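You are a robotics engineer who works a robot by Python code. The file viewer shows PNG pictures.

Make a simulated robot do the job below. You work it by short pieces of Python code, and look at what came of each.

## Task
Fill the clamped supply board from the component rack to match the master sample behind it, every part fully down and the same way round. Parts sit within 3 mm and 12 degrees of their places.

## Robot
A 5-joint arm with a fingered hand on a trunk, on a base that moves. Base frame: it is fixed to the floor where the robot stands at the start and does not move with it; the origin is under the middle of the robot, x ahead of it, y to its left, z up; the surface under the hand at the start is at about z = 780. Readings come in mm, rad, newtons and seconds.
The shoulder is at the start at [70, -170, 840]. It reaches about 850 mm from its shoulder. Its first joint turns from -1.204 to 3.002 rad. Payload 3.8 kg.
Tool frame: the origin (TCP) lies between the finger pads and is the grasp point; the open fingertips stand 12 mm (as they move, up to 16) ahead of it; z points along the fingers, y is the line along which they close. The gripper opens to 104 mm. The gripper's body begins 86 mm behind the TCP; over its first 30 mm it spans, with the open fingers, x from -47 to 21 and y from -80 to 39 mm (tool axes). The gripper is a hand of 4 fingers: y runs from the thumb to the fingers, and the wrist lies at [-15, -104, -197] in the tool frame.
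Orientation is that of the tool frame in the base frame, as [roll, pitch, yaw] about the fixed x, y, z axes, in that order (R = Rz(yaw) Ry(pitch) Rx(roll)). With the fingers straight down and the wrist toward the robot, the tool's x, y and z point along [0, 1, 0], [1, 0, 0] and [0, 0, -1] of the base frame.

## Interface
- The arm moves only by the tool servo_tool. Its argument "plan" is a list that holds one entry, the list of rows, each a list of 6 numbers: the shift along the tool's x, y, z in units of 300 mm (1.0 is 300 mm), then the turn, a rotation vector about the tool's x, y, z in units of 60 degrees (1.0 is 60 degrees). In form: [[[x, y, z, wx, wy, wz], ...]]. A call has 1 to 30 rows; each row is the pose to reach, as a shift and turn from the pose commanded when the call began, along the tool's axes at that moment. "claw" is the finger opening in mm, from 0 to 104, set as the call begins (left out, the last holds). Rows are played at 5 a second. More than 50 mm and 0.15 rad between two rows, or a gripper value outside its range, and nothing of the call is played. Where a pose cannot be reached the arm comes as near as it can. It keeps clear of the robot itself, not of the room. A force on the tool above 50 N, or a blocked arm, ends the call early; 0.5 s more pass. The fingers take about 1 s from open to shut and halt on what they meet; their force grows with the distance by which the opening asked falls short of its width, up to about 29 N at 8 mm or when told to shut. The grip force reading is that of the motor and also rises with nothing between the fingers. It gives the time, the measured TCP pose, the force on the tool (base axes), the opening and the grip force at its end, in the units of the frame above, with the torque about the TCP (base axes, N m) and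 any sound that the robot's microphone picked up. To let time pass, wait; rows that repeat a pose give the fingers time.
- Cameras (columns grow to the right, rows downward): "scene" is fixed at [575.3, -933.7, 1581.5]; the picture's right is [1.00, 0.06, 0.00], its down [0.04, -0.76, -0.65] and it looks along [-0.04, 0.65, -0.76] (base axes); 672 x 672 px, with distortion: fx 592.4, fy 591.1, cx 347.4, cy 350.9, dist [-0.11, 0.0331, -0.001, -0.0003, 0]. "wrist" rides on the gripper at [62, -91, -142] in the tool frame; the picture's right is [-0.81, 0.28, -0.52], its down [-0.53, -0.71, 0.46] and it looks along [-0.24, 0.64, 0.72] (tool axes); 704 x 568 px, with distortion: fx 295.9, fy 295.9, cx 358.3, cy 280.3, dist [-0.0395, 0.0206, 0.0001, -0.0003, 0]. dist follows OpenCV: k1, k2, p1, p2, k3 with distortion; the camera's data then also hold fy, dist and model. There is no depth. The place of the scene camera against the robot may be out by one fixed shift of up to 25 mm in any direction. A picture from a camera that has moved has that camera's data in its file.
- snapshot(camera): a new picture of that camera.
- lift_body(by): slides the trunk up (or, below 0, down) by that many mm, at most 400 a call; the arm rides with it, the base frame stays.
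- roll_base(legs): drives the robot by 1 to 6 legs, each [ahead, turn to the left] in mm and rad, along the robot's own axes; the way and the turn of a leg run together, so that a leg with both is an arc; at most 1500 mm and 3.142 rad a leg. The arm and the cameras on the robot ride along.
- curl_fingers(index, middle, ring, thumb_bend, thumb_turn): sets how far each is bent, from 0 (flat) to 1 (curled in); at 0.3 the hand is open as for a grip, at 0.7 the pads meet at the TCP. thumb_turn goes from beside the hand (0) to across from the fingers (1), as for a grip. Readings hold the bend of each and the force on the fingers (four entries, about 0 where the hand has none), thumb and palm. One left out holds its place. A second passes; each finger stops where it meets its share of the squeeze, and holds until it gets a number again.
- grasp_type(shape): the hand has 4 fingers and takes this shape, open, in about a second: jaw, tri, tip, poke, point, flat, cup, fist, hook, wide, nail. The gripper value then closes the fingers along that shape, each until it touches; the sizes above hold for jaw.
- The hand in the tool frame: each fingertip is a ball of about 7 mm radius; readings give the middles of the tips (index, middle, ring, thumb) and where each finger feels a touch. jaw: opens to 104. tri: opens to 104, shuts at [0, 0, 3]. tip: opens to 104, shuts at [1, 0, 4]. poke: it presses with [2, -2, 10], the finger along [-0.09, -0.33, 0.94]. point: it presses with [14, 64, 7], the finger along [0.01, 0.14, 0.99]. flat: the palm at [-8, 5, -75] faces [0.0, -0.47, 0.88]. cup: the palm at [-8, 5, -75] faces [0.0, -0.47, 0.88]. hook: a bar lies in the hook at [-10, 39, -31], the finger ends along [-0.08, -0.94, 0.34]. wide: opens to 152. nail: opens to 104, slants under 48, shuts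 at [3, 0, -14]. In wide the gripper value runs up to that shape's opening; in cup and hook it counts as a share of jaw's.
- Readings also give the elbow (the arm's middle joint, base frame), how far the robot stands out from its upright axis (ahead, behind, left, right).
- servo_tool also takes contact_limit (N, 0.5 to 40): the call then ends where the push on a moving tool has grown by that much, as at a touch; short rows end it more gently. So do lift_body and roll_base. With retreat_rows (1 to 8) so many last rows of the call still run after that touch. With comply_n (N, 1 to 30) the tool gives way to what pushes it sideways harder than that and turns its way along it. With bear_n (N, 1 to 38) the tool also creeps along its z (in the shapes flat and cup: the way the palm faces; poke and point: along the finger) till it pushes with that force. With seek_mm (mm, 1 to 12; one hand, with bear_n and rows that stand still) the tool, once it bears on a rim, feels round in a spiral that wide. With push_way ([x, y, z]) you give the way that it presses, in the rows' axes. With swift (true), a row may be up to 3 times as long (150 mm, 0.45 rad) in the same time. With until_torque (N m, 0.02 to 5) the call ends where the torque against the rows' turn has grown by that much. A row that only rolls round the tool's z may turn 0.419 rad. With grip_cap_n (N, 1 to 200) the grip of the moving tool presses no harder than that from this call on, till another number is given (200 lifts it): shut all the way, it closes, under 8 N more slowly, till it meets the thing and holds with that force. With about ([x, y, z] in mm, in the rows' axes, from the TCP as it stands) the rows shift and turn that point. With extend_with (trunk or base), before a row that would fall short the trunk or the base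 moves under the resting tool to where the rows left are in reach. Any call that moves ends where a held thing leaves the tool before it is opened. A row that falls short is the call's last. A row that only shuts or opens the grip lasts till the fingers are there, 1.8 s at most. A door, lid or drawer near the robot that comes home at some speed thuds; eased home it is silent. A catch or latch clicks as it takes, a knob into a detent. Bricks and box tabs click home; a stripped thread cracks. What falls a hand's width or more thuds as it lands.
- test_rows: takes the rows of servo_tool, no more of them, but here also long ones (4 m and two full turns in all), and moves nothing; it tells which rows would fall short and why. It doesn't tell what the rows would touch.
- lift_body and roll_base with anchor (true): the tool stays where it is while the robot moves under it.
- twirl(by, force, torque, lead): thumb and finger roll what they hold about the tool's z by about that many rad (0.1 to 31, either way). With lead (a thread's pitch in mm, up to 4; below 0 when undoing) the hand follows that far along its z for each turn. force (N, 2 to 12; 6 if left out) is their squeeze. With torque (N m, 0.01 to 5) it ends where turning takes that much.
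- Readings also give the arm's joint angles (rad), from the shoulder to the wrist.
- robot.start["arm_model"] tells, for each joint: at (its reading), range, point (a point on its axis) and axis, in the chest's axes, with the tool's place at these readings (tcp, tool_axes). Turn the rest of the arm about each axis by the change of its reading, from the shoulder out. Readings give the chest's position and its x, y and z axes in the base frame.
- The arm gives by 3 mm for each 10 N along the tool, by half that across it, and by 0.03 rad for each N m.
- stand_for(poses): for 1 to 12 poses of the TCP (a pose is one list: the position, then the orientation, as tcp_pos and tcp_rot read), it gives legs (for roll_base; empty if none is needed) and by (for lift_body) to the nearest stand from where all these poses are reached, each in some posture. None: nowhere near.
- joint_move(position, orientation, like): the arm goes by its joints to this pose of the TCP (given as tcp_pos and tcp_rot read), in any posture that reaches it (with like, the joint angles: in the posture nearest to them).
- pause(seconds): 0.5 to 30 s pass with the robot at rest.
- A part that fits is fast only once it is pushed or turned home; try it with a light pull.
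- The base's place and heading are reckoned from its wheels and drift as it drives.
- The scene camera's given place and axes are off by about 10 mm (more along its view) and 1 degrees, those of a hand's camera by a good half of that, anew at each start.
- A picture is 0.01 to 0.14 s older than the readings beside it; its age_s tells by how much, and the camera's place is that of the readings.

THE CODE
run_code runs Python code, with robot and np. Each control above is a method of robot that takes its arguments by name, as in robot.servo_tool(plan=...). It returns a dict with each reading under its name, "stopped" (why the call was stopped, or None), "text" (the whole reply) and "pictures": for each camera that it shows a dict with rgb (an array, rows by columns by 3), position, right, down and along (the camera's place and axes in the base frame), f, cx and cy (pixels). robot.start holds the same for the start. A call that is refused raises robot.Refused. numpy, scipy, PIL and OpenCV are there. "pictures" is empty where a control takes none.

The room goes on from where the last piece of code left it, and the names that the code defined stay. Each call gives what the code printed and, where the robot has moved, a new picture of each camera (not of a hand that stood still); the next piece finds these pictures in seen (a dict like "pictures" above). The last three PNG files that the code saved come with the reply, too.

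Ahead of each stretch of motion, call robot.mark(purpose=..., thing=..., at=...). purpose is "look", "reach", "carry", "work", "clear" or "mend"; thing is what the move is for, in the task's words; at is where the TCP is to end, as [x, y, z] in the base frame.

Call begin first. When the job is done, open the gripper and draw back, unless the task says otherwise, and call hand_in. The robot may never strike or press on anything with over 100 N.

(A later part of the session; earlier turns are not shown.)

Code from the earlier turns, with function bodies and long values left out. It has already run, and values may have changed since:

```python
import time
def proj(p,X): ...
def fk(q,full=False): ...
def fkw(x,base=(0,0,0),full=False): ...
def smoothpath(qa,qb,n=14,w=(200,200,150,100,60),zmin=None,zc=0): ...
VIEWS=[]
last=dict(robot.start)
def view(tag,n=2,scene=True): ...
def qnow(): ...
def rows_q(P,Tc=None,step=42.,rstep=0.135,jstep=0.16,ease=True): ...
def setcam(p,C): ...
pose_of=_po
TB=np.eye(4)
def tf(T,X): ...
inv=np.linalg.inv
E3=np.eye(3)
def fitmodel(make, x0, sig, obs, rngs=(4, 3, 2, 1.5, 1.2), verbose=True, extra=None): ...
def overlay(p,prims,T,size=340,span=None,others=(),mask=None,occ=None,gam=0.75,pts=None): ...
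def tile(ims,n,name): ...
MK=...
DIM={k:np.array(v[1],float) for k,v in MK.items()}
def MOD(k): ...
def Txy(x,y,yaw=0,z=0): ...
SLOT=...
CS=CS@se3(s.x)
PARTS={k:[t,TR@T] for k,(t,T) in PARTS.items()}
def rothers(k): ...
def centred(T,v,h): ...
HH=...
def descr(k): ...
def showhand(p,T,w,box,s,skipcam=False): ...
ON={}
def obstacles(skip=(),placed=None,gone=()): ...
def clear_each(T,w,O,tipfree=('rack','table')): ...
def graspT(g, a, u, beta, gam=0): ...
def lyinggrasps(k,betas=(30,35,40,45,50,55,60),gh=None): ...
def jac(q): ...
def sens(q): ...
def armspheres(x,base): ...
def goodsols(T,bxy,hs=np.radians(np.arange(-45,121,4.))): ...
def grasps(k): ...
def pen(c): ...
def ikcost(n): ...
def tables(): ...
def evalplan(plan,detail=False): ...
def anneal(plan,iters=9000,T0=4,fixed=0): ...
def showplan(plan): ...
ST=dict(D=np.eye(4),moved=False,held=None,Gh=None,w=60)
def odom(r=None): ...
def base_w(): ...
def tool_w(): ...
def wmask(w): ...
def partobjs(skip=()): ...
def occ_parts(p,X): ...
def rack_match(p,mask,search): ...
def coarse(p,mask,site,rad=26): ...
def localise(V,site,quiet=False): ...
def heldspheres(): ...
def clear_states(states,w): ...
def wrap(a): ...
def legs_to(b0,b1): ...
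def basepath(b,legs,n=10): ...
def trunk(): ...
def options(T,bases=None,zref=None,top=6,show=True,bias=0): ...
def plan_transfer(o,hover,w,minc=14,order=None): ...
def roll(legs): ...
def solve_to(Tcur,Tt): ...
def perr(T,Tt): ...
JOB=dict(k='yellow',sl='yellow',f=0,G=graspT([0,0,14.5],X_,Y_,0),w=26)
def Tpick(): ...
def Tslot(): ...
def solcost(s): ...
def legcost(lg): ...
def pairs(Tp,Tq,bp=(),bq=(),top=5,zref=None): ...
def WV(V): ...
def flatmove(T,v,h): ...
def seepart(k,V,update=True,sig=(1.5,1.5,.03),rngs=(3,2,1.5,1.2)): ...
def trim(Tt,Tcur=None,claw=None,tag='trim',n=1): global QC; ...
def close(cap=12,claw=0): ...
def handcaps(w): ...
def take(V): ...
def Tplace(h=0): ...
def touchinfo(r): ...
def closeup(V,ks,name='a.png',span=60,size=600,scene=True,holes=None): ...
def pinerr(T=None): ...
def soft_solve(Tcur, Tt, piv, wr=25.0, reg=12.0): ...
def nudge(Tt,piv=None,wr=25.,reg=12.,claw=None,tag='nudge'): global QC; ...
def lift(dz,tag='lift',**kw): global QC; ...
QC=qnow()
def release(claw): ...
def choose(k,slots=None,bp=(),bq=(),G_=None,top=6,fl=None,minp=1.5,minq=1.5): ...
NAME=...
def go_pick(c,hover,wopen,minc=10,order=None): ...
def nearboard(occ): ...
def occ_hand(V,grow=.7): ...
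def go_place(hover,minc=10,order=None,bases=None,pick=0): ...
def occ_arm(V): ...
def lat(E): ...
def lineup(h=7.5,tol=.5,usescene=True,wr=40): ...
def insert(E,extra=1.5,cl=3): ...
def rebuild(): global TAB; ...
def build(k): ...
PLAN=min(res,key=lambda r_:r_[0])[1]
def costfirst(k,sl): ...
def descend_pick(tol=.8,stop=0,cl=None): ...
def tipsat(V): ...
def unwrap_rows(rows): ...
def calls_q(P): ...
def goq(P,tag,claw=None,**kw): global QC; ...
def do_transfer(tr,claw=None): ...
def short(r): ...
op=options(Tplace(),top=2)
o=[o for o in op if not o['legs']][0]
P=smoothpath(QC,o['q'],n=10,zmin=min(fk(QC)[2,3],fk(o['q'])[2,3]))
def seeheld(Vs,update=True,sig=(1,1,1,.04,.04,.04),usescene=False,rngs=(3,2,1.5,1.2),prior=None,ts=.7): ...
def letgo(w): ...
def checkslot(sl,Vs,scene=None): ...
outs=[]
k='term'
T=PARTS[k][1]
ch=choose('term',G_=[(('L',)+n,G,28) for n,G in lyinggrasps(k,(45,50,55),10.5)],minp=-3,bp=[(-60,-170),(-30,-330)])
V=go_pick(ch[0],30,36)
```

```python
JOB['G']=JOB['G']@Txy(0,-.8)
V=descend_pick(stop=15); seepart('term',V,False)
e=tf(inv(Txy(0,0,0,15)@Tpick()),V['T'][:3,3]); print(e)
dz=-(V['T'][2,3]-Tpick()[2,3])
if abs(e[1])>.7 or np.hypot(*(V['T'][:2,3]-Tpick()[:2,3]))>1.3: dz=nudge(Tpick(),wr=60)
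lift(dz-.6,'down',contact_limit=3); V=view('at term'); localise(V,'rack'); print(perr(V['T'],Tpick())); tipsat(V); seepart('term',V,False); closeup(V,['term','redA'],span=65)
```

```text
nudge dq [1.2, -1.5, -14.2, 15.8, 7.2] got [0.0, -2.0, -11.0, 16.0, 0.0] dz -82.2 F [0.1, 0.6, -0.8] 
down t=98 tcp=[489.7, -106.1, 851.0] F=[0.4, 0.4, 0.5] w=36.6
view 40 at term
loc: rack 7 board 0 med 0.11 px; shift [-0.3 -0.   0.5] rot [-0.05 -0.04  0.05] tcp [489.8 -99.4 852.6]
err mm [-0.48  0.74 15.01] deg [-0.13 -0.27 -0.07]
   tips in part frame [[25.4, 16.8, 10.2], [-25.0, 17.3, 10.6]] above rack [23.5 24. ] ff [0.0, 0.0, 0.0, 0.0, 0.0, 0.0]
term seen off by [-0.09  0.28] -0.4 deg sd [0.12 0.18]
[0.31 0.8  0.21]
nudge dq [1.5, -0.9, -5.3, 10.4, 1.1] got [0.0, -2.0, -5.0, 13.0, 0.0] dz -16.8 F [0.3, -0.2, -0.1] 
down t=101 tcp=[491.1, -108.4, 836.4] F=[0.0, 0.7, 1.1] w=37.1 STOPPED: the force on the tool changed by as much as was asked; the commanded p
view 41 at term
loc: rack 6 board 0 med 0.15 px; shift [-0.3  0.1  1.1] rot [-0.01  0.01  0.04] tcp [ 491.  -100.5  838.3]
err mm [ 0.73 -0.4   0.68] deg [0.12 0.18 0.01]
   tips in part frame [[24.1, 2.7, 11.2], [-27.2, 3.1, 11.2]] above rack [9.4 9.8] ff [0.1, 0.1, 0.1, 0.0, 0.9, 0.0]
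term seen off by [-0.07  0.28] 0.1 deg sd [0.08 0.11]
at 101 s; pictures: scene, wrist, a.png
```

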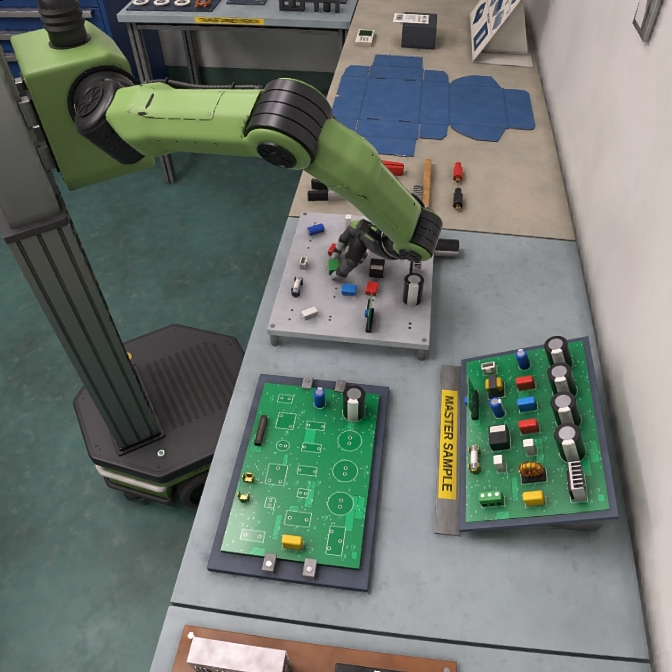

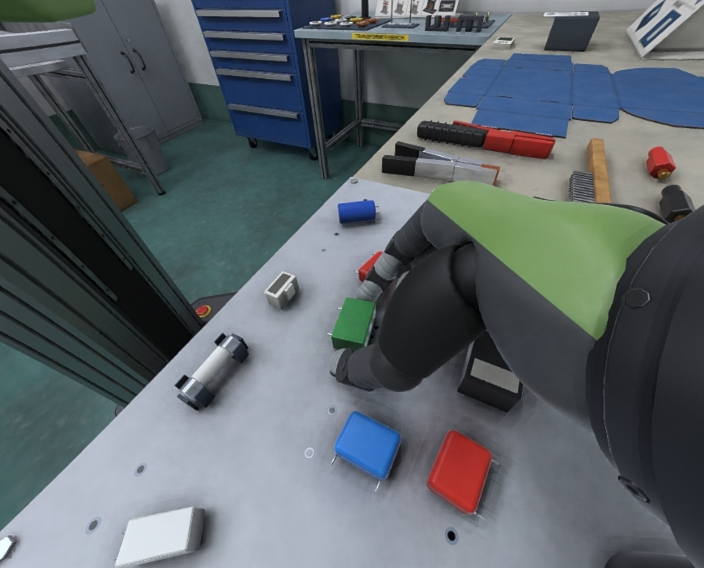

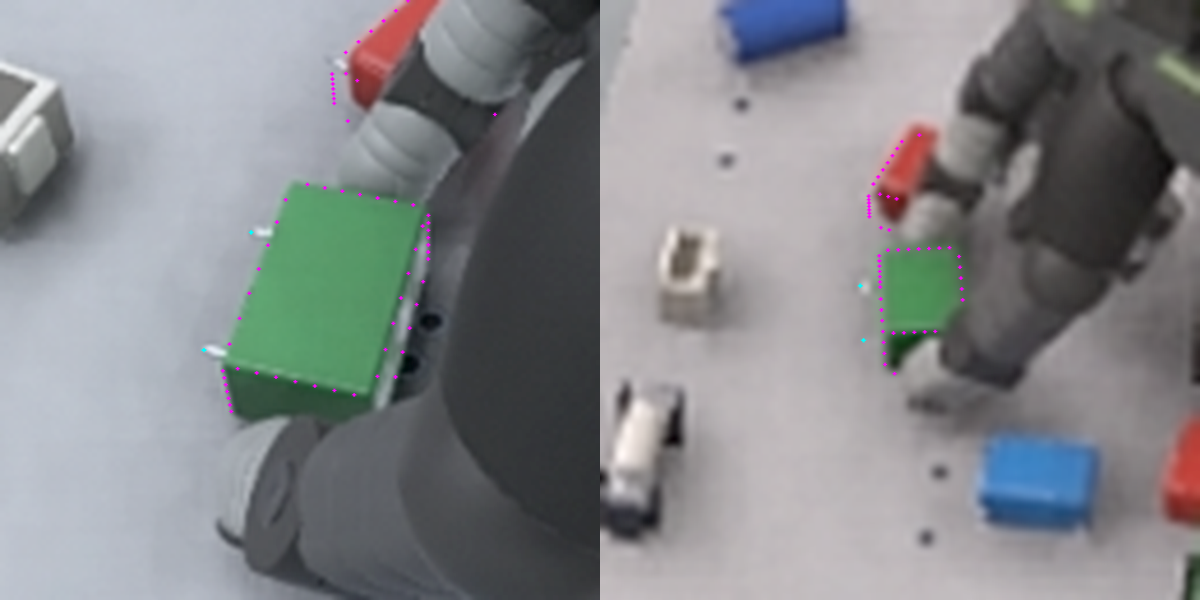

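```python
seepart('term',V,True)
close(14); V=view('grip term'); localise(V,'rack'); tipsat(V); take(V); seeheld([V],True,sig=(1.5,1.5,1,.08,.08,.08),usescene=True); closeup(V,['term'])
```

```text
term seen off by [-0.07  0.28] 0.1 deg sd [0.08 0.11]
close t=102 tcp=[491.0, -108.4, 836.2] F=[-1.2, -0.2, 1.4] w=28.4 EX {'mean force': [0.11, -0.37, 2.11]}
   tips [0.4, 20.4, 4.0] [1.1, -21.1, 2.5] ff [5.8, 0.0, 0.0, 0.1, 6.6, 0.0] bend [0.59, 0.96, 0.99, 0.59, 1.0]
view 42 grip term
loc: rack 6 board 0 med 0.12 px; shift [-0.2  0.1  1.2] rot [-0.03  0.01  0.03] tcp [ 490.9 -100.5  838.2]
   tips in part frame [[19.1, 2.2, 10.7], [-22.4, 3.8, 10.9]] above rack [ 8.9 10.5] ff [5.8, 0.0, 0.0, 0.1, 6.6, 0.0]
   n [38, 21] med px 0.11 inl 0.97
   in hand moved [ 0.59 -1.79 -0.14] [-0.1  0.9  0.7] sd [0.23 0.36 0.57] [0.9 0.8 0.5] gap [0.89 0.75]
at 102 s; pictures: scene, wrist, a.png
```

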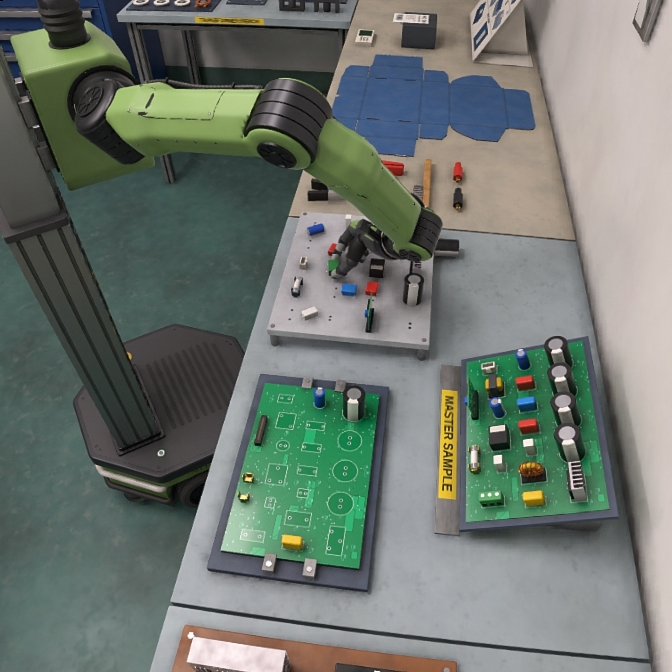

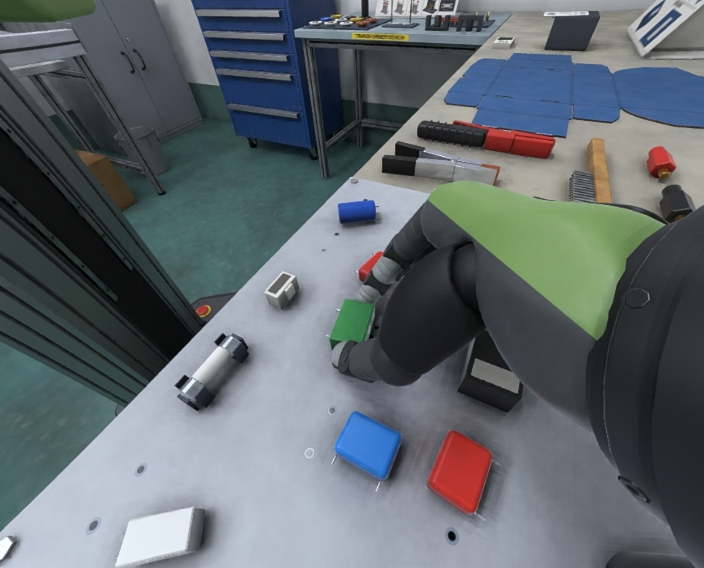

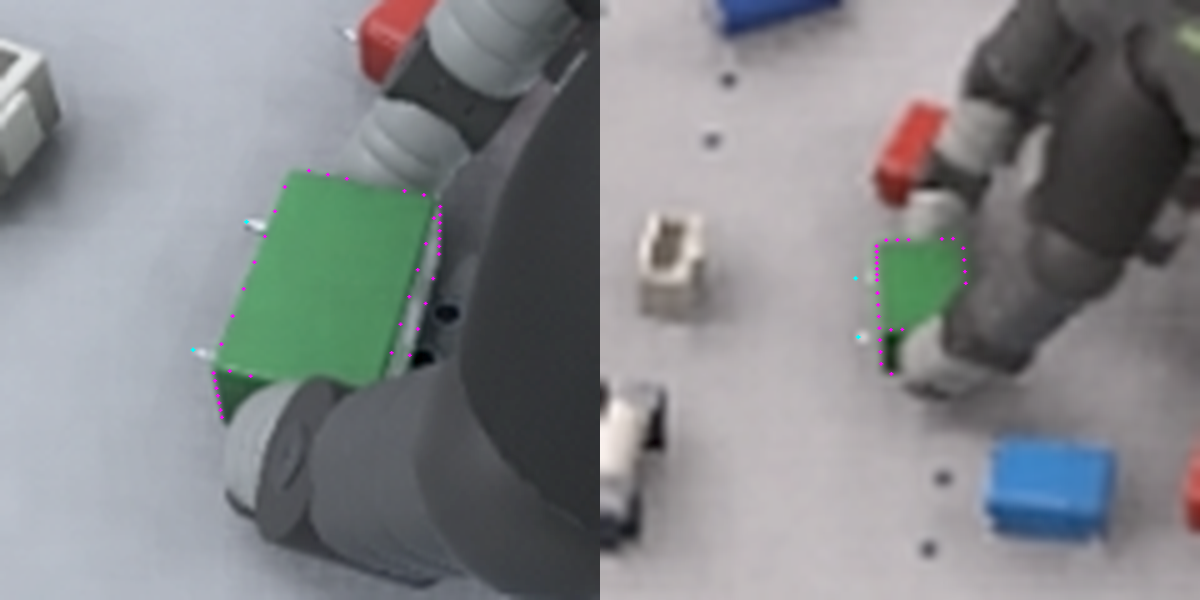

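```python
V=go_place(25); print(last['fingertips'][0],last['fingertips'][3],last['finger forces']); seeheld([V],True,usescene=True,sig=(1.5,1.5,1.5,.08,.08,.08)); pinerr(); closeup(V,['term'],span=55,holes=True)
```

```text
0 c6.9 base [-1. -3.] h-6 q [-0.07  0.99  1.83 -1.1   0.02] z1122 dq0.060 dz18 [[0.0, -0.68]]
1 c7.5 base [-1. -3.] h-3 q [-0.21  1.11  1.83 -1.08  0.22] z1130 dq0.083 dz16 [[0.0, -0.63]]
transfer: trunk +25 to 1147, hover 25, order ba, clear (11.1, 'socket', 21) rows 18 max tcp z 864
lift t=103 tcp=[491.5, -107.2, 862.6] F=[-0.1, -0.5, 0.0] w=29.2
roll t=105 tcp=[321.5, -386.6, 862.9] F=[0.0, 0.6, 0.0] w=29.2
arm t=109 tcp=[424.9, -609.4, 838.7] F=[-0.6, 0.3, -0.2] w=28.4
view 43 hover slot term
loc: rack 0 board 116 med 0.15 px; shift [-8.2 -7.4 -0.3] rot [-0.02 -0.02 -0.93] tcp [ 424.2 -611.1  838.7]
[0.4, 20.4, 4.0] [1.1, -21.1, 2.5] [5.5, 0.0, 0.0, 0.0, 5.6, 0.1]
   n [36, 65] med px 0.22 inl 0.94
   in hand moved [-0.28 -0.39 -0.11] [ 1.5 -0.5  1. ] sd [0.11 0.17 0.17] [0.8 0.7 0.7] gap [1.27 0.39]
   pins off (slot frame) [[4.4, 5.29, 25.11], [4.39, 4.79, 25.18]] tilt/yaw [-0.5 -0.2 -1.4]
at 109 s; pictures: scene, wrist, a.png
```

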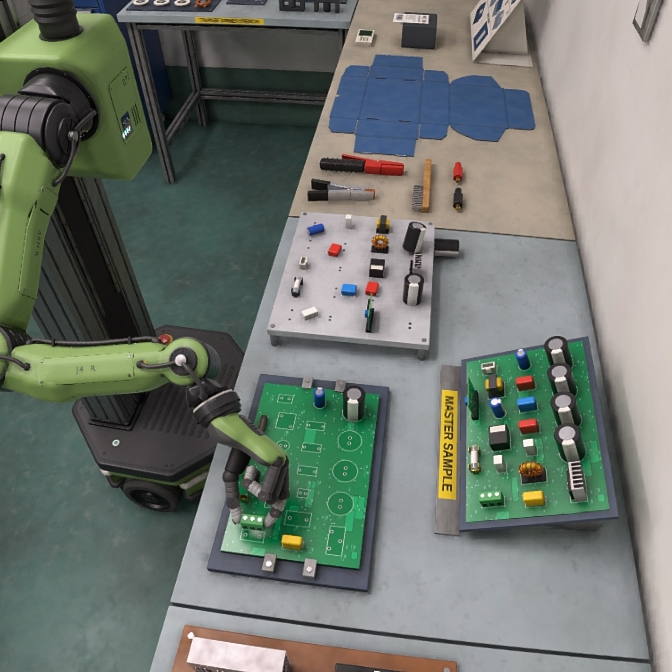

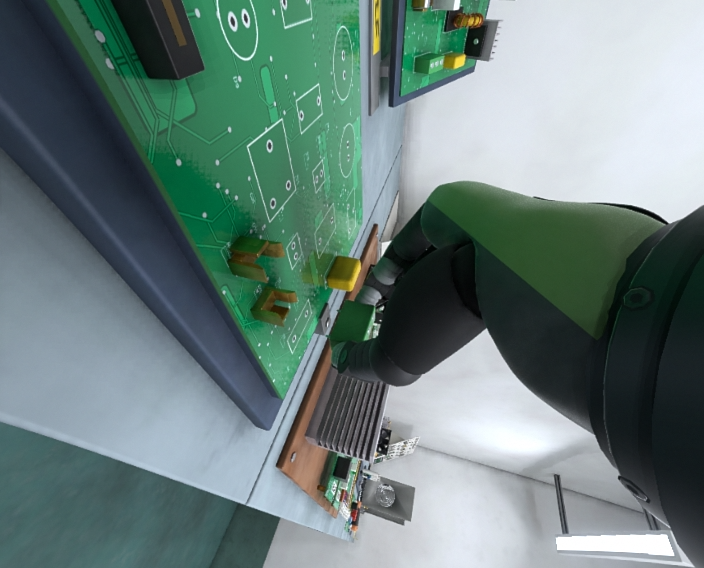

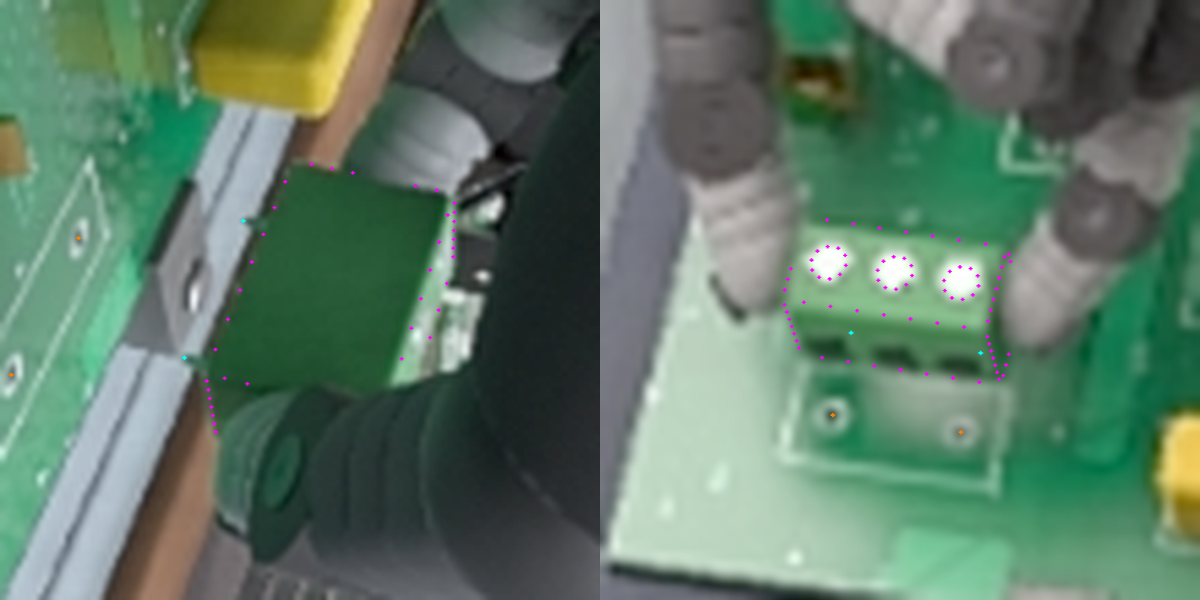

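```python
def insert(E,extra=3,cl=3.5):
    robot.mark(purpose='work',thing=NAME[JOB['k']],at=Tplace()[:3,3].round().tolist())
    lift(-(E[:,2].mean()+extra),'insert',contact_limit=cl); V=view('in '+JOB['sl']); localise(V,'board',True); E=pinerr(); seeheld([V],False,usescene=True); return V,E
V,E=lineup()
if lat(E)<.7: V,E=insert(E)
closeup(V,['term'],span=55,holes=True)
```

```text
nudge dq [-31.6, 10.4, -22.4, 47.5, 15.4] got [-26.0, 7.0, -25.0, 44.0, 3.0] dz -6.2 F [0.4, 0.3, 0.3] 
down t=111 tcp=[420.8, -614.2, 821.6] F=[-0.3, -0.3, 0.6] w=28.4
view 44 over term
loc: rack 0 board 64 med 0.18 px; shift [ 0.4 -0.6 -0. ] rot [-0.01  0.06  0.05] tcp [ 419.6 -615.9  821.2]
   n [34, 64] med px 0.16 inl 0.92
   in hand moved [ 0.08 -0.04  0.04] [-0.3  0.   0.6] sd [0.09 0.14 0.16] [0.5 0.6 0.4] gap [1.31 0.34]
   pins off (slot frame) [[0.04, 0.13, 7.48], [0.04, -0.09, 7.48]] tilt/yaw [-0.4  0.  -0.6]
insert t=112 tcp=[420.8, -615.1, 812.7] F=[0.4, -0.1, 1.5] w=27.2 STOPPED: the force on the tool changed by as much as was asked; the commanded p
view 45 in term
   pins off (slot frame) [[0.04, 0.95, -0.66], [0.03, 0.73, -0.59]] tilt/yaw [-0.6 -0.2 -0.6]
   n [19, 60] med px 0.21 inl 0.92
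   in hand moved [-0.91 -0.09 -0.55] [0.2 0.5 0.1] sd [0.19 0.19 0.23] [1.  1.  0.9] gap [1.38 0.42]
at 112 s; pictures: scene, wrist, a.png
```

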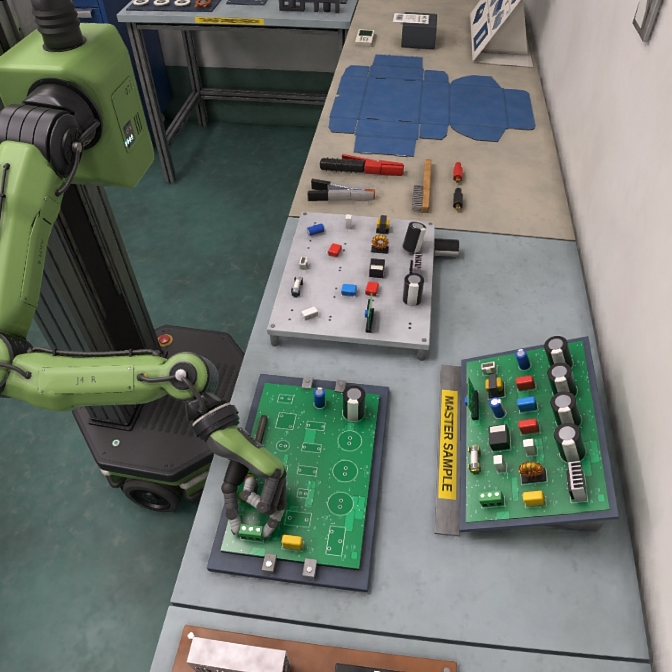

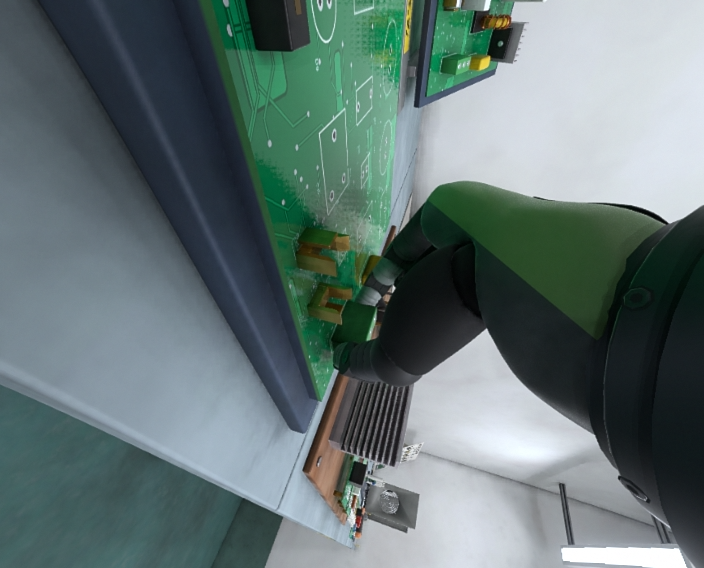

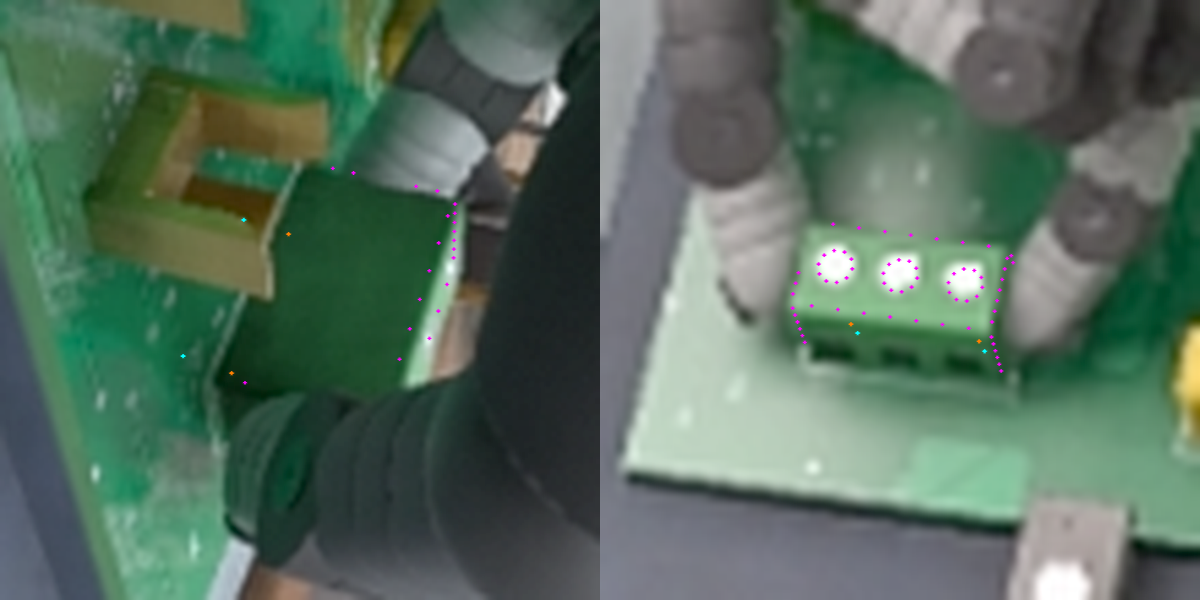

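```python
V=letgo(39)
def refit_flat(k,Vs=(),Ss=(),sig=(4,4,.15),rngs=(4,3,2,1.5,1.2)):
    t,T=PARTS[k]; pr=MOD(t); oth=rothers(k); obs=[dict(p=WV(V),occ=occ_hand(V,1.5),others=oth) for V in Vs]+[dict(p=setcam(V['s'],CS),occ=occ_arm(V),others=oth,rs=.7) for V in Ss]
    x,sd,_=fitmodel(lambda x:(pr,[flatmove(T,x,HH[t])]*len(obs)),np.zeros(3),sig,obs,rngs,False); PARTS[k][1]=flatmove(T,x,HH[t])
    print(k,'moved',x[:2].round(2),'%.1f deg'%np.degrees(x[2]),'sd',sd[:2].round(2))
refit_flat('redA',(),[VIEWS[43],V]); refit_flat('redA',(),[VIEWS[43],V],rngs=(2,1.5,1.2))
tile([overlay(setcam(V['s'],CS),MOD('film'),PARTS['redA'][1],400,gam=1)],1,'a.png')
PLAN=[p for p in PLAN if p[0] not in ON.values()]; build('redA'); TAB=tables()
print({k:round(float(costfirst(k,sl)),1) for k,sl in PLAN})
ch=choose('toroid',top=3); ch2=choose('redA',['red2'],top=3)
```

```text
open t=114 tcp=[420.2, -615.1, 812.3] F=[-1.0, -1.1, 0.8] w=38.5 EX {'mean force': [0.17, 0.13, 0.64]}
view 46 released term
term vs master place: mm [-0.2  0.6  0.6] deg [-0.8  0.7  0. ] sd [0.1 0.2 0.1]
redA moved [0.96 3.22] 3.3 deg sd [0.17 0.28]
redA moved [ 0.   -0.02] 0.1 deg sd [0.16 0.28]
{'fuse': 0.0, 'toroid': 0.0, 'redA': 1.5, 'whiteL': 1.8, 'relay': 26.4, 'redB': 10.6, 'bluef': 13.1, 'xfmr': 17.7, 'bigT': 16.6, 'bigC': 81.5, 'whiteS': 16.0, 'heat': 1.5, 'blue1': 24.9, 'card': 0.1, 'bigA': 41.0, 'conn': 0.2}
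0 c14.7 (0, 1, 30) toroid f0 clr xfmr 18.1 / yellow 5.2 | [1. 1.] h30 [-0.67  2.01  2.16 -0.27  0.98] z1132 -> [1. 1.] h15 [-0.86  1.63  0.53  1.5   0.37] z1092
1 c14.9 (0, 1, 30) toroid f180 clr xfmr 18.1 / yellow 4.7 | [1. 1.] h36 [-0.75  1.73  2.09 -0.3   0.76] z1199 -> [1. 1.] h21 [ 0.54  0.95  0.42 -1.49  1.08] z1247
2 c15.0 (0, 1, 15) toroid f180 clr xfmr 18.4 / yellow 5.8 | [1. 1.] h33 [-0.78  2.03  1.95  0.04  1.16] z1176 -> [1. 1.] h12 [ 0.47  0.79  0.6  -1.33  1.28] z1314
0 c15.1 ('L', 1, 55) red2 f0 clr toroid 3.1 / pcb 10.9 | [1. 1.] h33 [-0.82  2.    1.69  0.84  1.82] z1125 -> [1. 1.] h9 [-0.33  1.21  1.98 -1.37  0.49] z1123
at 114 s; pictures: scene, wrist, a.png
```

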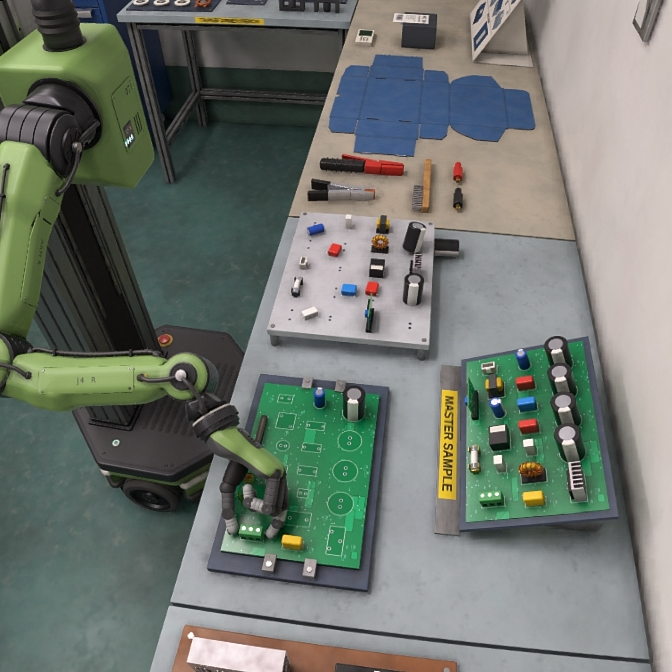

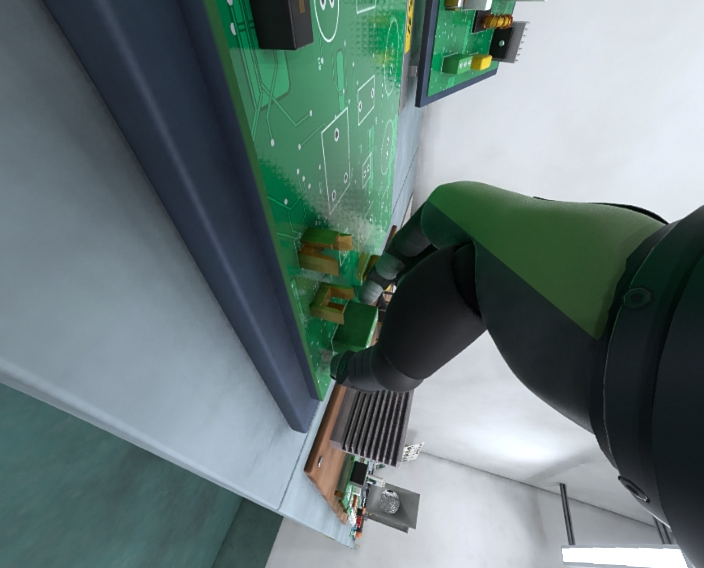

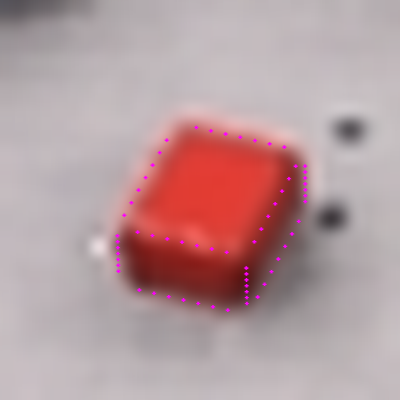

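```python
V=go_pick(ch[0],35,24); seepart('toroid',V,False); print(last['fingertips']); closeup(V,['toroid'],span=65); checkslot('term',[],[V]); checkslot('blueC',[],[V]); checkslot('yellow',[],[V])
```

```text
transfer: trunk +36 to 1167, hover 35, order ab, clear (16.6, 'toroid', 40) rows 10 max tcp z 885
lift t=115 tcp=[421.3, -614.0, 848.4] F=[-0.8, 0.2, -0.1] w=38.7
arm t=117 tcp=[442.7, -361.4, 884.6] F=[-1.0, 0.7, -0.2] w=24.4
roll t=119 tcp=[568.4, -41.4, 884.2] F=[-0.1, 0.7, 0.6] w=24.4
view 47 hover toroid
loc: rack 8 board 0 med 0.05 px; shift [-0.4  7.7  0.6] rot [0.01 0.01 0.77] tcp [569.1 -34.6 884.8]
err mm [-1.7   0.16 35.36] deg [0.14 0.09 0.53]
toroid seen off by [0.22 0.18] -0.1 deg sd [0.09 0.09]
[[-0.4, 18.6, 3.9], [-7.5, -4.7, -46.5], [-25.5, -6.6, -55.1], [-0.4, -19.8, 2.9]]
term vs master place: mm [-0.2  0.8  0.6] deg [-0.3 -0.   1.7] sd [0.4 0.7 1.7]
blueC vs master place: mm [0.1 0.2 0.2] deg [ 0.9 -1.5 -1.1] sd [1.  0.3 1.4]
yellow vs master place: mm [-0.4 -0.1  0. ] deg [ 1.2 -1.7 -0.4] sd [0.3 0.7 1.7]
at 119 s; pictures: scene, wrist, a.png
```

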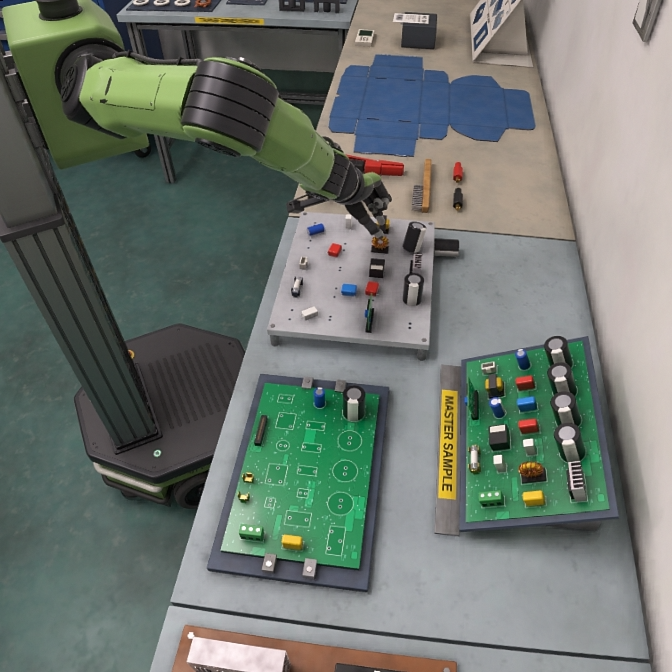

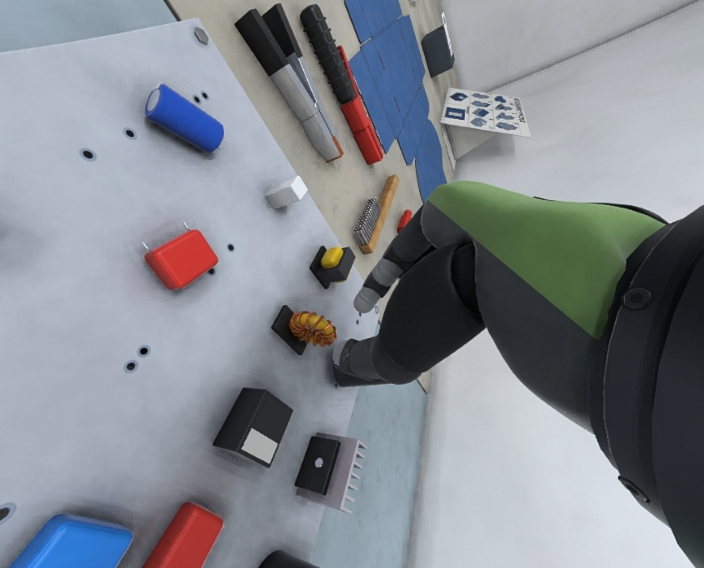

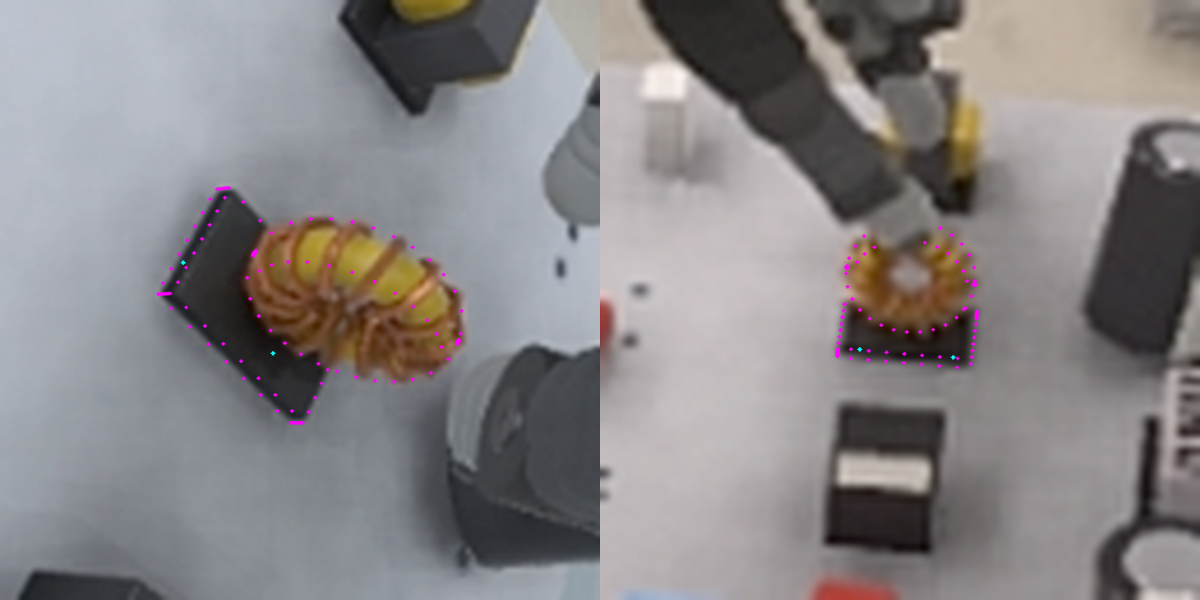

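```python
def fitdims(t,items,sig=.6):
    # items: list of (p,T,occ,others)
    obs=[dict(p=p,occ=oc,others=ot) for p,T,oc,ot in items]
    x,sd,_=fitmodel(lambda x:(MK[t][0](x),[it[1] for it in items]),DIM[t],np.full(len(DIM[t]),sig),obs,(2,1.5,1.2),False); print(t,'dims',DIM[t],'->',x,'sd',sd); return x
def rackitems(k,vis):
    return [(WV(VIEWS[i]),PARTS[k][1],occ_hand(VIEWS[i],2),rothers(k)) for i in vis]
DIM['toroid']=fitdims('toroid',rackitems('toroid',(0,4,5,47)))
for k in('relay','xfmr','heat'): DIM[k]=fitdims(k,rackitems(k,(0,4,5,19,39,47)))
refit_flat('redA',[V],[V],rngs=(2,1.5,1.2))
V=descend_pick(); e=tf(inv(Tpick()),V['T'][:3,3]); print('tool-frame error',e)
if np.abs(e).max()<1.6:
    close(12); V=view('grip toroid'); localise(V,'rack'); tipsat(V); take(V); seeheld([V],False,usescene=True,ts=50); closeup(V,['toroid'])
```

```text
toroid dims [16.93  9.73  3.   20.06 16.2   5.19] -> [16.8   9.52  3.06 20.12 16.28  5.13] sd [0.07 0.08 0.14 0.09 0.06 0.1 ]
relay dims [13.37 15.08 20.27  4.47] -> [13.34 15.64 19.78  3.87] sd [0.05 0.05 0.09 0.07]
xfmr dims [12.77 13.9   3.    5.99 13.83 26.13 12.58  9.56  7.91 22.6 ] -> [12.82 13.7   0.51  6.12 13.91 25.32 12.52  9.51  7.37 21.65] sd [0.08 0.12 0.11 0.08 0.09 0.08 0.08 0.16 0.19 0.23]
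heat dims [-4.98  9.88 19.9  39.89 -9.86 15.46  0.5  23.51] -> [-5.01 10.1  20.07 38.91 -9.65 15.67  0.24 23.42] sd [0.09 0.2  0.06 0.16 0.09 0.05 0.15 0.11]
redA moved [-0.02  0.46] -2.2 deg sd [0.08 0.08]
nudge dq [0.3, 7.7, -0.2, -7.8, 11.7] got [0.0, 7.0, -5.0, -2.0, 14.0] dz -36.5 F [0.5, 0.1, -0.1] 
down t=121 tcp=[571.5, -41.4, 849.0] F=[-0.7, -0.2, 0.3] w=24.4
view 48 at toroid
loc: rack 7 board 0 med 0.06 px; shift [-0.3  0.9  0.2] rot [0.02 0.   0.05] tcp [571.3 -34.3 849.6]
err mm [0.49 0.49 0.08] deg [0.15 0.03 0.02]
   tips in part frame [[1.3, 19.3, 20.1], [0.8, -19.1, 20.9]] above rack [20.1 20.9] ff [0.0, 0.0, 0.1, 0.1, 0.0, 0.0]
tool-frame error [-0.44  0.51  0.16]
close t=122 tcp=[571.5, -41.7, 848.6] F=[0.8, 0.4, 1.3] w=7.1 EX {'mean force': [-0.03, 0.21, 0.09]}
   tips [2.1, 10.1, 4.3] [1.5, -11.0, 3.1] ff [10.8, 0.0, 0.0, 0.0, 10.1, 0.0] bend [0.67, 0.96, 0.98, 0.67, 1.0]
view 49 grip toroid
loc: rack 7 board 0 med 0.08 px; shift [-0.2  0.5  0.2] rot [0.05 0.02 0.04] tcp [571.3 -34.6 849.2]
   tips in part frame [[-0.7, 10.5, 18.1], [-0.8, -10.6, 19.4]] above rack [18.1 19.4] ff [10.8, 0.0, 0.0, 0.0, 10.1, 0.0]
   n [73, 58] med px 0.25 inl 0.88
   in hand moved [ 0.77 -0.81 -0.84] [-1.  -1.3  0.5] sd [0.11 0.26 0.33] [0.6 0.8 0.7] gap [1.51 0.1 ]
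at 122 s; pictures: scene, wrist, a.png
```

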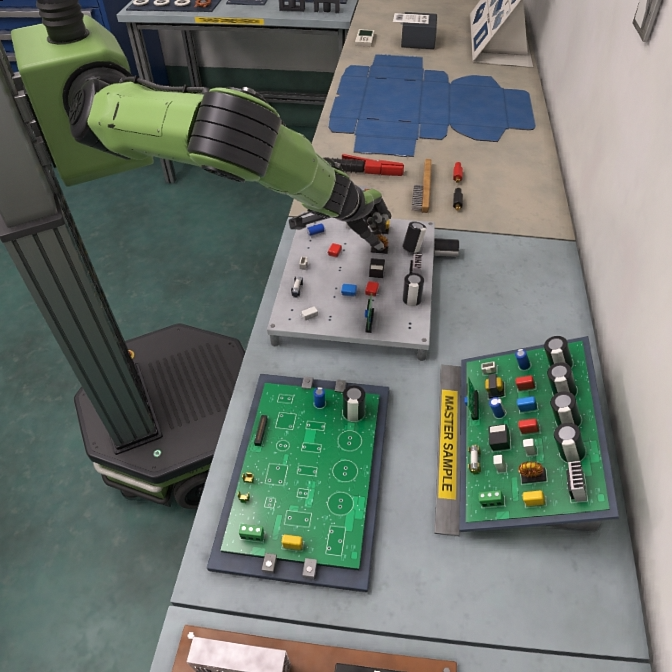

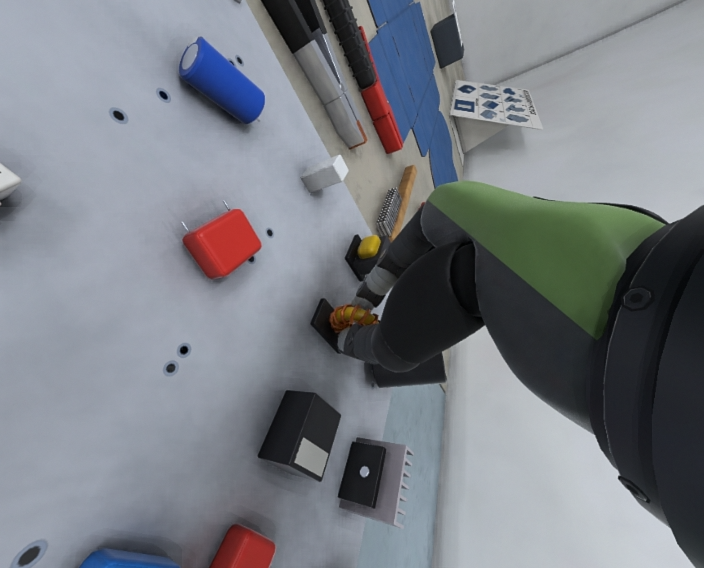

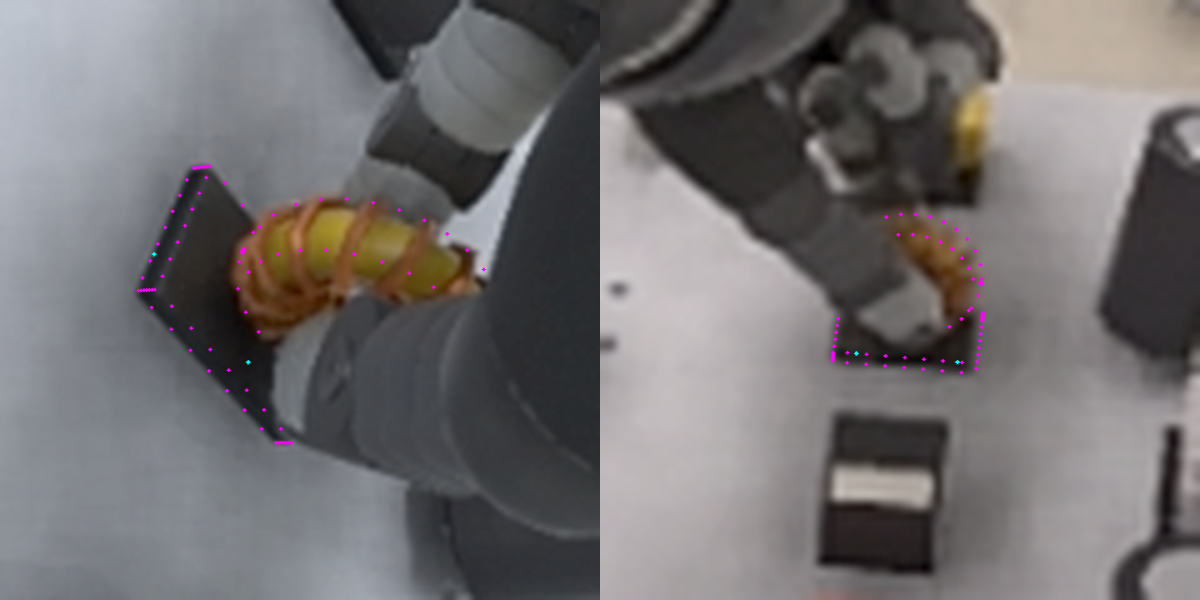

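```python
seeheld([V],True,usescene=True,ts=50)
V=go_place(30); print(last['fingertips'][0],last['fingertips'][3],last['finger forces']); seeheld([V],True,usescene=True,ts=50); pinerr(); closeup(V,['toroid'],span=60,holes=True)
```

```text
n [73, 58] med px 0.25 inl 0.88
   in hand moved [ 0.77 -0.81 -0.84] [-1.  -1.3  0.5] sd [0.11 0.26 0.33] [0.6 0.8 0.7] gap [1.51 0.1 ]
0 c7.9 base [1. 2.] h18 q [-0.89  1.58  0.47  1.53  0.36] z1101 dq0.103 dz34 [[0.0, -0.21]]
1 c8.0 base [1. 2.] h15 q [-0.88  1.64  0.54  1.49  0.38] z1092 dq0.098 dz33 [[0.0, -0.26]]
transfer: trunk +61 to 1191, hover 90, order ba, clear (18.1, 'card', 16) rows 16 max tcp z 913
lift t=124 tcp=[572.1, -44.0, 908.3] F=[0.0, 0.5, -0.4] w=7.2
roll t=125 tcp=[551.4, -157.2, 908.8] F=[-0.4, 0.6, 0.5] w=7.5
would fall short: row 6, 8, 9, 10, 11, 12, 13, 14 (row 6: the arm can't take that pose from this posture; short by 8.0 mm and 0.017 rad; no clear posture reaches the last pose from here; with extend_with the robot looks for a place from which the rows are in reach)
fingertips at the last pose, as now bent (base frame): [[479.0, -586.0, 907.0], [457.0, -596.0, 966.0], [468.0, -598.0, 981.0], [478.0, -607.0, 908.0]]
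Traceback (most recent call last):
  File "code73", line 3, in <module>
    V=go_place(30); print(last['fingertips'][0],last['fingertips'][3],last['finger forces']); seeheld([V],True,usescene=True,ts=50); pinerr(); closeup(V,['toroid'],span=60,holes=True)
  File "code52", line 8, in go_place
    do_transfer(tr); V=view('hover slot '+JOB['sl']); localise(V,'board'); return V
    ~~~~~~~~~~~^^^^
  File "code60", line 31, in do_transfer
    goq(tr['P'],'arm',claw)
    ~~~^^^^^^^^^^^^^^^^^^^^
  File "code60", line 23, in goq
    if not t_.startswith('every'): print(t_); raise RuntimeError('rows short')
                                              ^^^^^^^^^^^^^^^^^^^^^^^^^^^^^^^^
RuntimeError: rows short
at 125 s; pictures: scene, wrist
```

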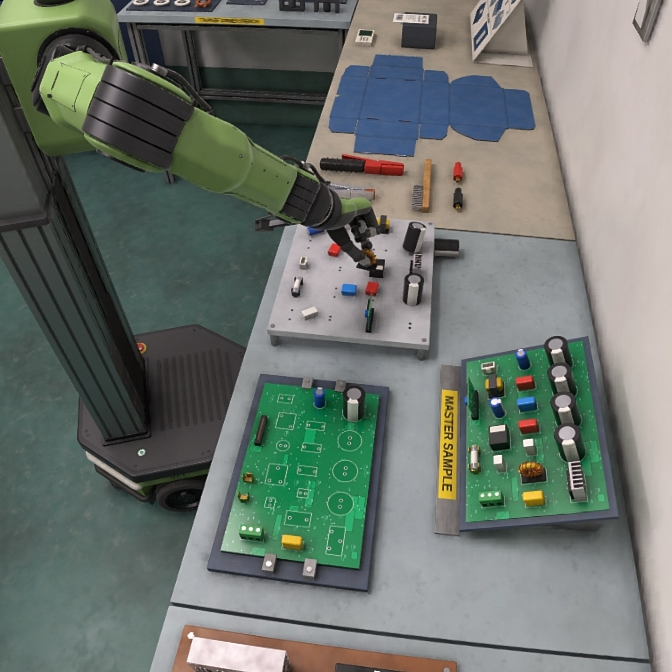

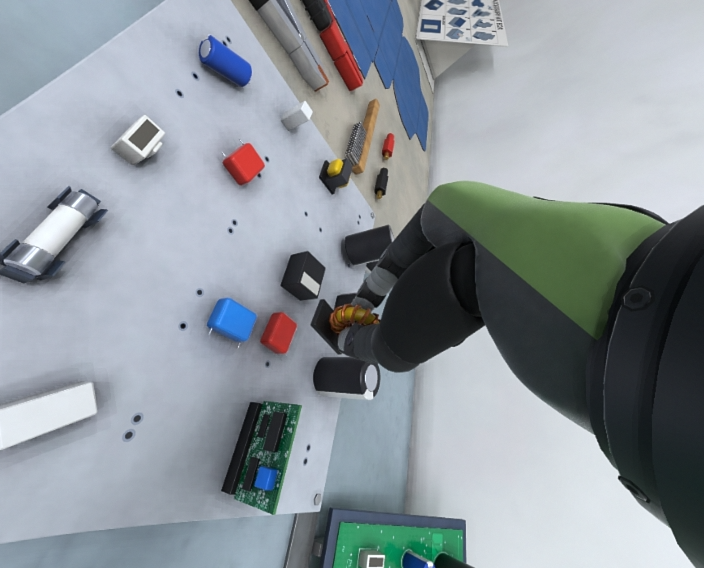

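```python
def cmd_pose():
    key='fingertips at the last pose, as now bent (base frame)'
    g=lambda v:np.array(robot.test_rows(plan=[[list(v)+[0,0,0]]])[key]).mean(0)
    a=[(g(12*e),g(-12*e)) for e in E3]; R=np.array([(p-m)/7200 for p,m in a]).T; U,_,Vt=np.linalg.svd(R); R=U@Vt
    T=np.eye(4); T[:3,:3]=R; T[:3,3]=np.mean([(p+m)/2 for p,m in a],0)-R@np.array(last['fingertips']).mean(0); return T
Tc=cmd_pose(); o_=odom(); Tm=fkw(np.r_[QC,trunk()],o_); print(perr(Tc,Tm)); print(perr(Tc,pose_of(last))); print(QC,qnow())
op=options(Tplace(),top=6); o=[o for o in op if not o['legs']][0]
P=smoothpath(QC,o['q'],n=10,zmin=min(fk(QC)[2,3],fk(o['q'])[2,3])); print(rows_q(P)[1])
```

```text
Traceback (most recent call last):
  File "code74", line 7, in <module>
    Tc=cmd_pose(); o_=odom(); Tm=fkw(np.r_[QC,trunk()],o_); print(perr(Tc,Tm)); print(perr(Tc,pose_of(last))); print(QC,qnow())
  File "code74", line 5, in cmd_pose
    a=[(g(12*e),g(-12*e)) for e in E3]; R=np.array([(p-m)/7200 for p,m in a]).T; U,_,Vt=np.linalg.svd(R); R=U@Vt
        ~^^^^^^
  File "code74", line 4, in <lambda>
    g=lambda v:np.array(robot.test_rows(plan=[[list(v)+[0,0,0]]])[key]).mean(0)
                        ~~~~~~~~~~~~~~~^^^^^^^^^^^^^^^^^^^^^^^^^^
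Refused: 12.0 is not a number from -5 to 5
at 125 s; pictures: none, as the robot has not moved
```

```python
def cmd_pose():
    key='fingertips at the last pose, as now bent (base frame)'
    g=lambda v:np.array(robot.test_rows(plan=[[[float(x) for x in v]+[0,0,0]]])[key]).mean(0)
    a=[(g(4*e),g(-4*e)) for e in E3[:2]]; R=np.array([(p-m)/2400 for p,m in a]); R=np.vstack([R,np.cross(R[0],R[1])]).T; U,_,Vt=np.linalg.svd(R); R=U@Vt
    T=np.eye(4); T[:3,:3]=R; T[:3,3]=np.mean([(p+m)/2 for p,m in a],0)-R@np.array(last['fingertips']).mean(0); return T
t=time.time(); Tc=cmd_pose(); print(time.time()-t); o_=odom(); Tm=fkw(np.r_[QC,trunk()],o_); print(perr(Tc,Tm)); print(perr(Tc,pose_of(last))); print(QC,qnow(),last['chest position'],last['chest axes'],o_)
op=options(Tplace(),top=6); o=[o for o in op if not o['legs']][0]
P=smoothpath(QC,o['q'],n=10,zmin=min(fk(QC)[2,3],fk(o['q'])[2,3])); print(rows_q(P)[1])
```

```text
1.7807574272155762
err mm [-1.98  0.15 -1.02] deg [0.3  0.18 0.4 ]
err mm [-0.77 -0.99  1.08] deg [ 0.08  0.08 -0.08]
[-0.66  2.02  2.16 -0.28  0.99] [-0.66  2.01  2.15 -0.26  0.98] [0.6, 0.3, 1192.5] [[0.9528, 0.3036, -0.0002], [-0.3036, 0.9528, 0.0001], [0.0002, 0.0, 1.0]] [ 2.6  -0.8   0.31]
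0 c7.7 base [2. 0.] h18 q [-0.89  1.58  0.49  1.51  0.35] z1109 dq0.097 dz32 []
1 c7.7 base [2. 0.] h18 q [-0.89  1.57  0.48  1.51  0.35] z1110 dq0.097 dz32 []
2 c8.3 base [2. 0.] h15 q [-0.88  1.64  0.56  1.47  0.38] z1099 dq0.093 dz31 [[0.0, -0.06]]
3 c8.6 base [2. 0.] h12 q [-0.86  1.7   0.62  1.45  0.4 ] z1084 dq0.093 dz32 [[0.0, -0.11]]
4 c8.7 base [2. 0.] h21 q [-0.9   1.52  0.4   1.56  0.34] z1113 dq0.107 dz35 [[0.0, 0.05]]
5 c9.3 base [2. 0.] h9 q [-0.84  1.77  0.66  1.44  0.44] z1062 dq0.098 dz35 [[0.0, -0.16]]
[[-0.66  2.01  2.11 -0.2   0.98]
 [-0.66  1.98  2.01 -0.05  0.96]
 [-0.66  1.95  1.91  0.11  0.95]
 [-0.67  1.93  1.81  0.26  0.93]
 [-0.67  1.9   1.7   0.41  0.91]
 [-0.68  1.88  1.59  0.56  0.88]
 [-0.7   1.85  1.47  0.72  0.85]
 [-0.72  1.82  1.35  0.87  0.8 ]
 [-0.74  1.78  1.21  1.02  0.75]
 [-0.76  1.75  1.08  1.15  0.7 ]
 [-0.79  1.72  0.96  1.25  0.64]
 [-0.81  1.69  0.85  1.34  0.58]
 [-0.84  1.66  0.74  1.41  0.52]
 [-0.86  1.63  0.63  1.46  0.46]
 [-0.88  1.59  0.53  1.5   0.39]
 [-0.89  1.58  0.49  1.51  0.35]]
at 125 s; pictures: scene, wrist
```

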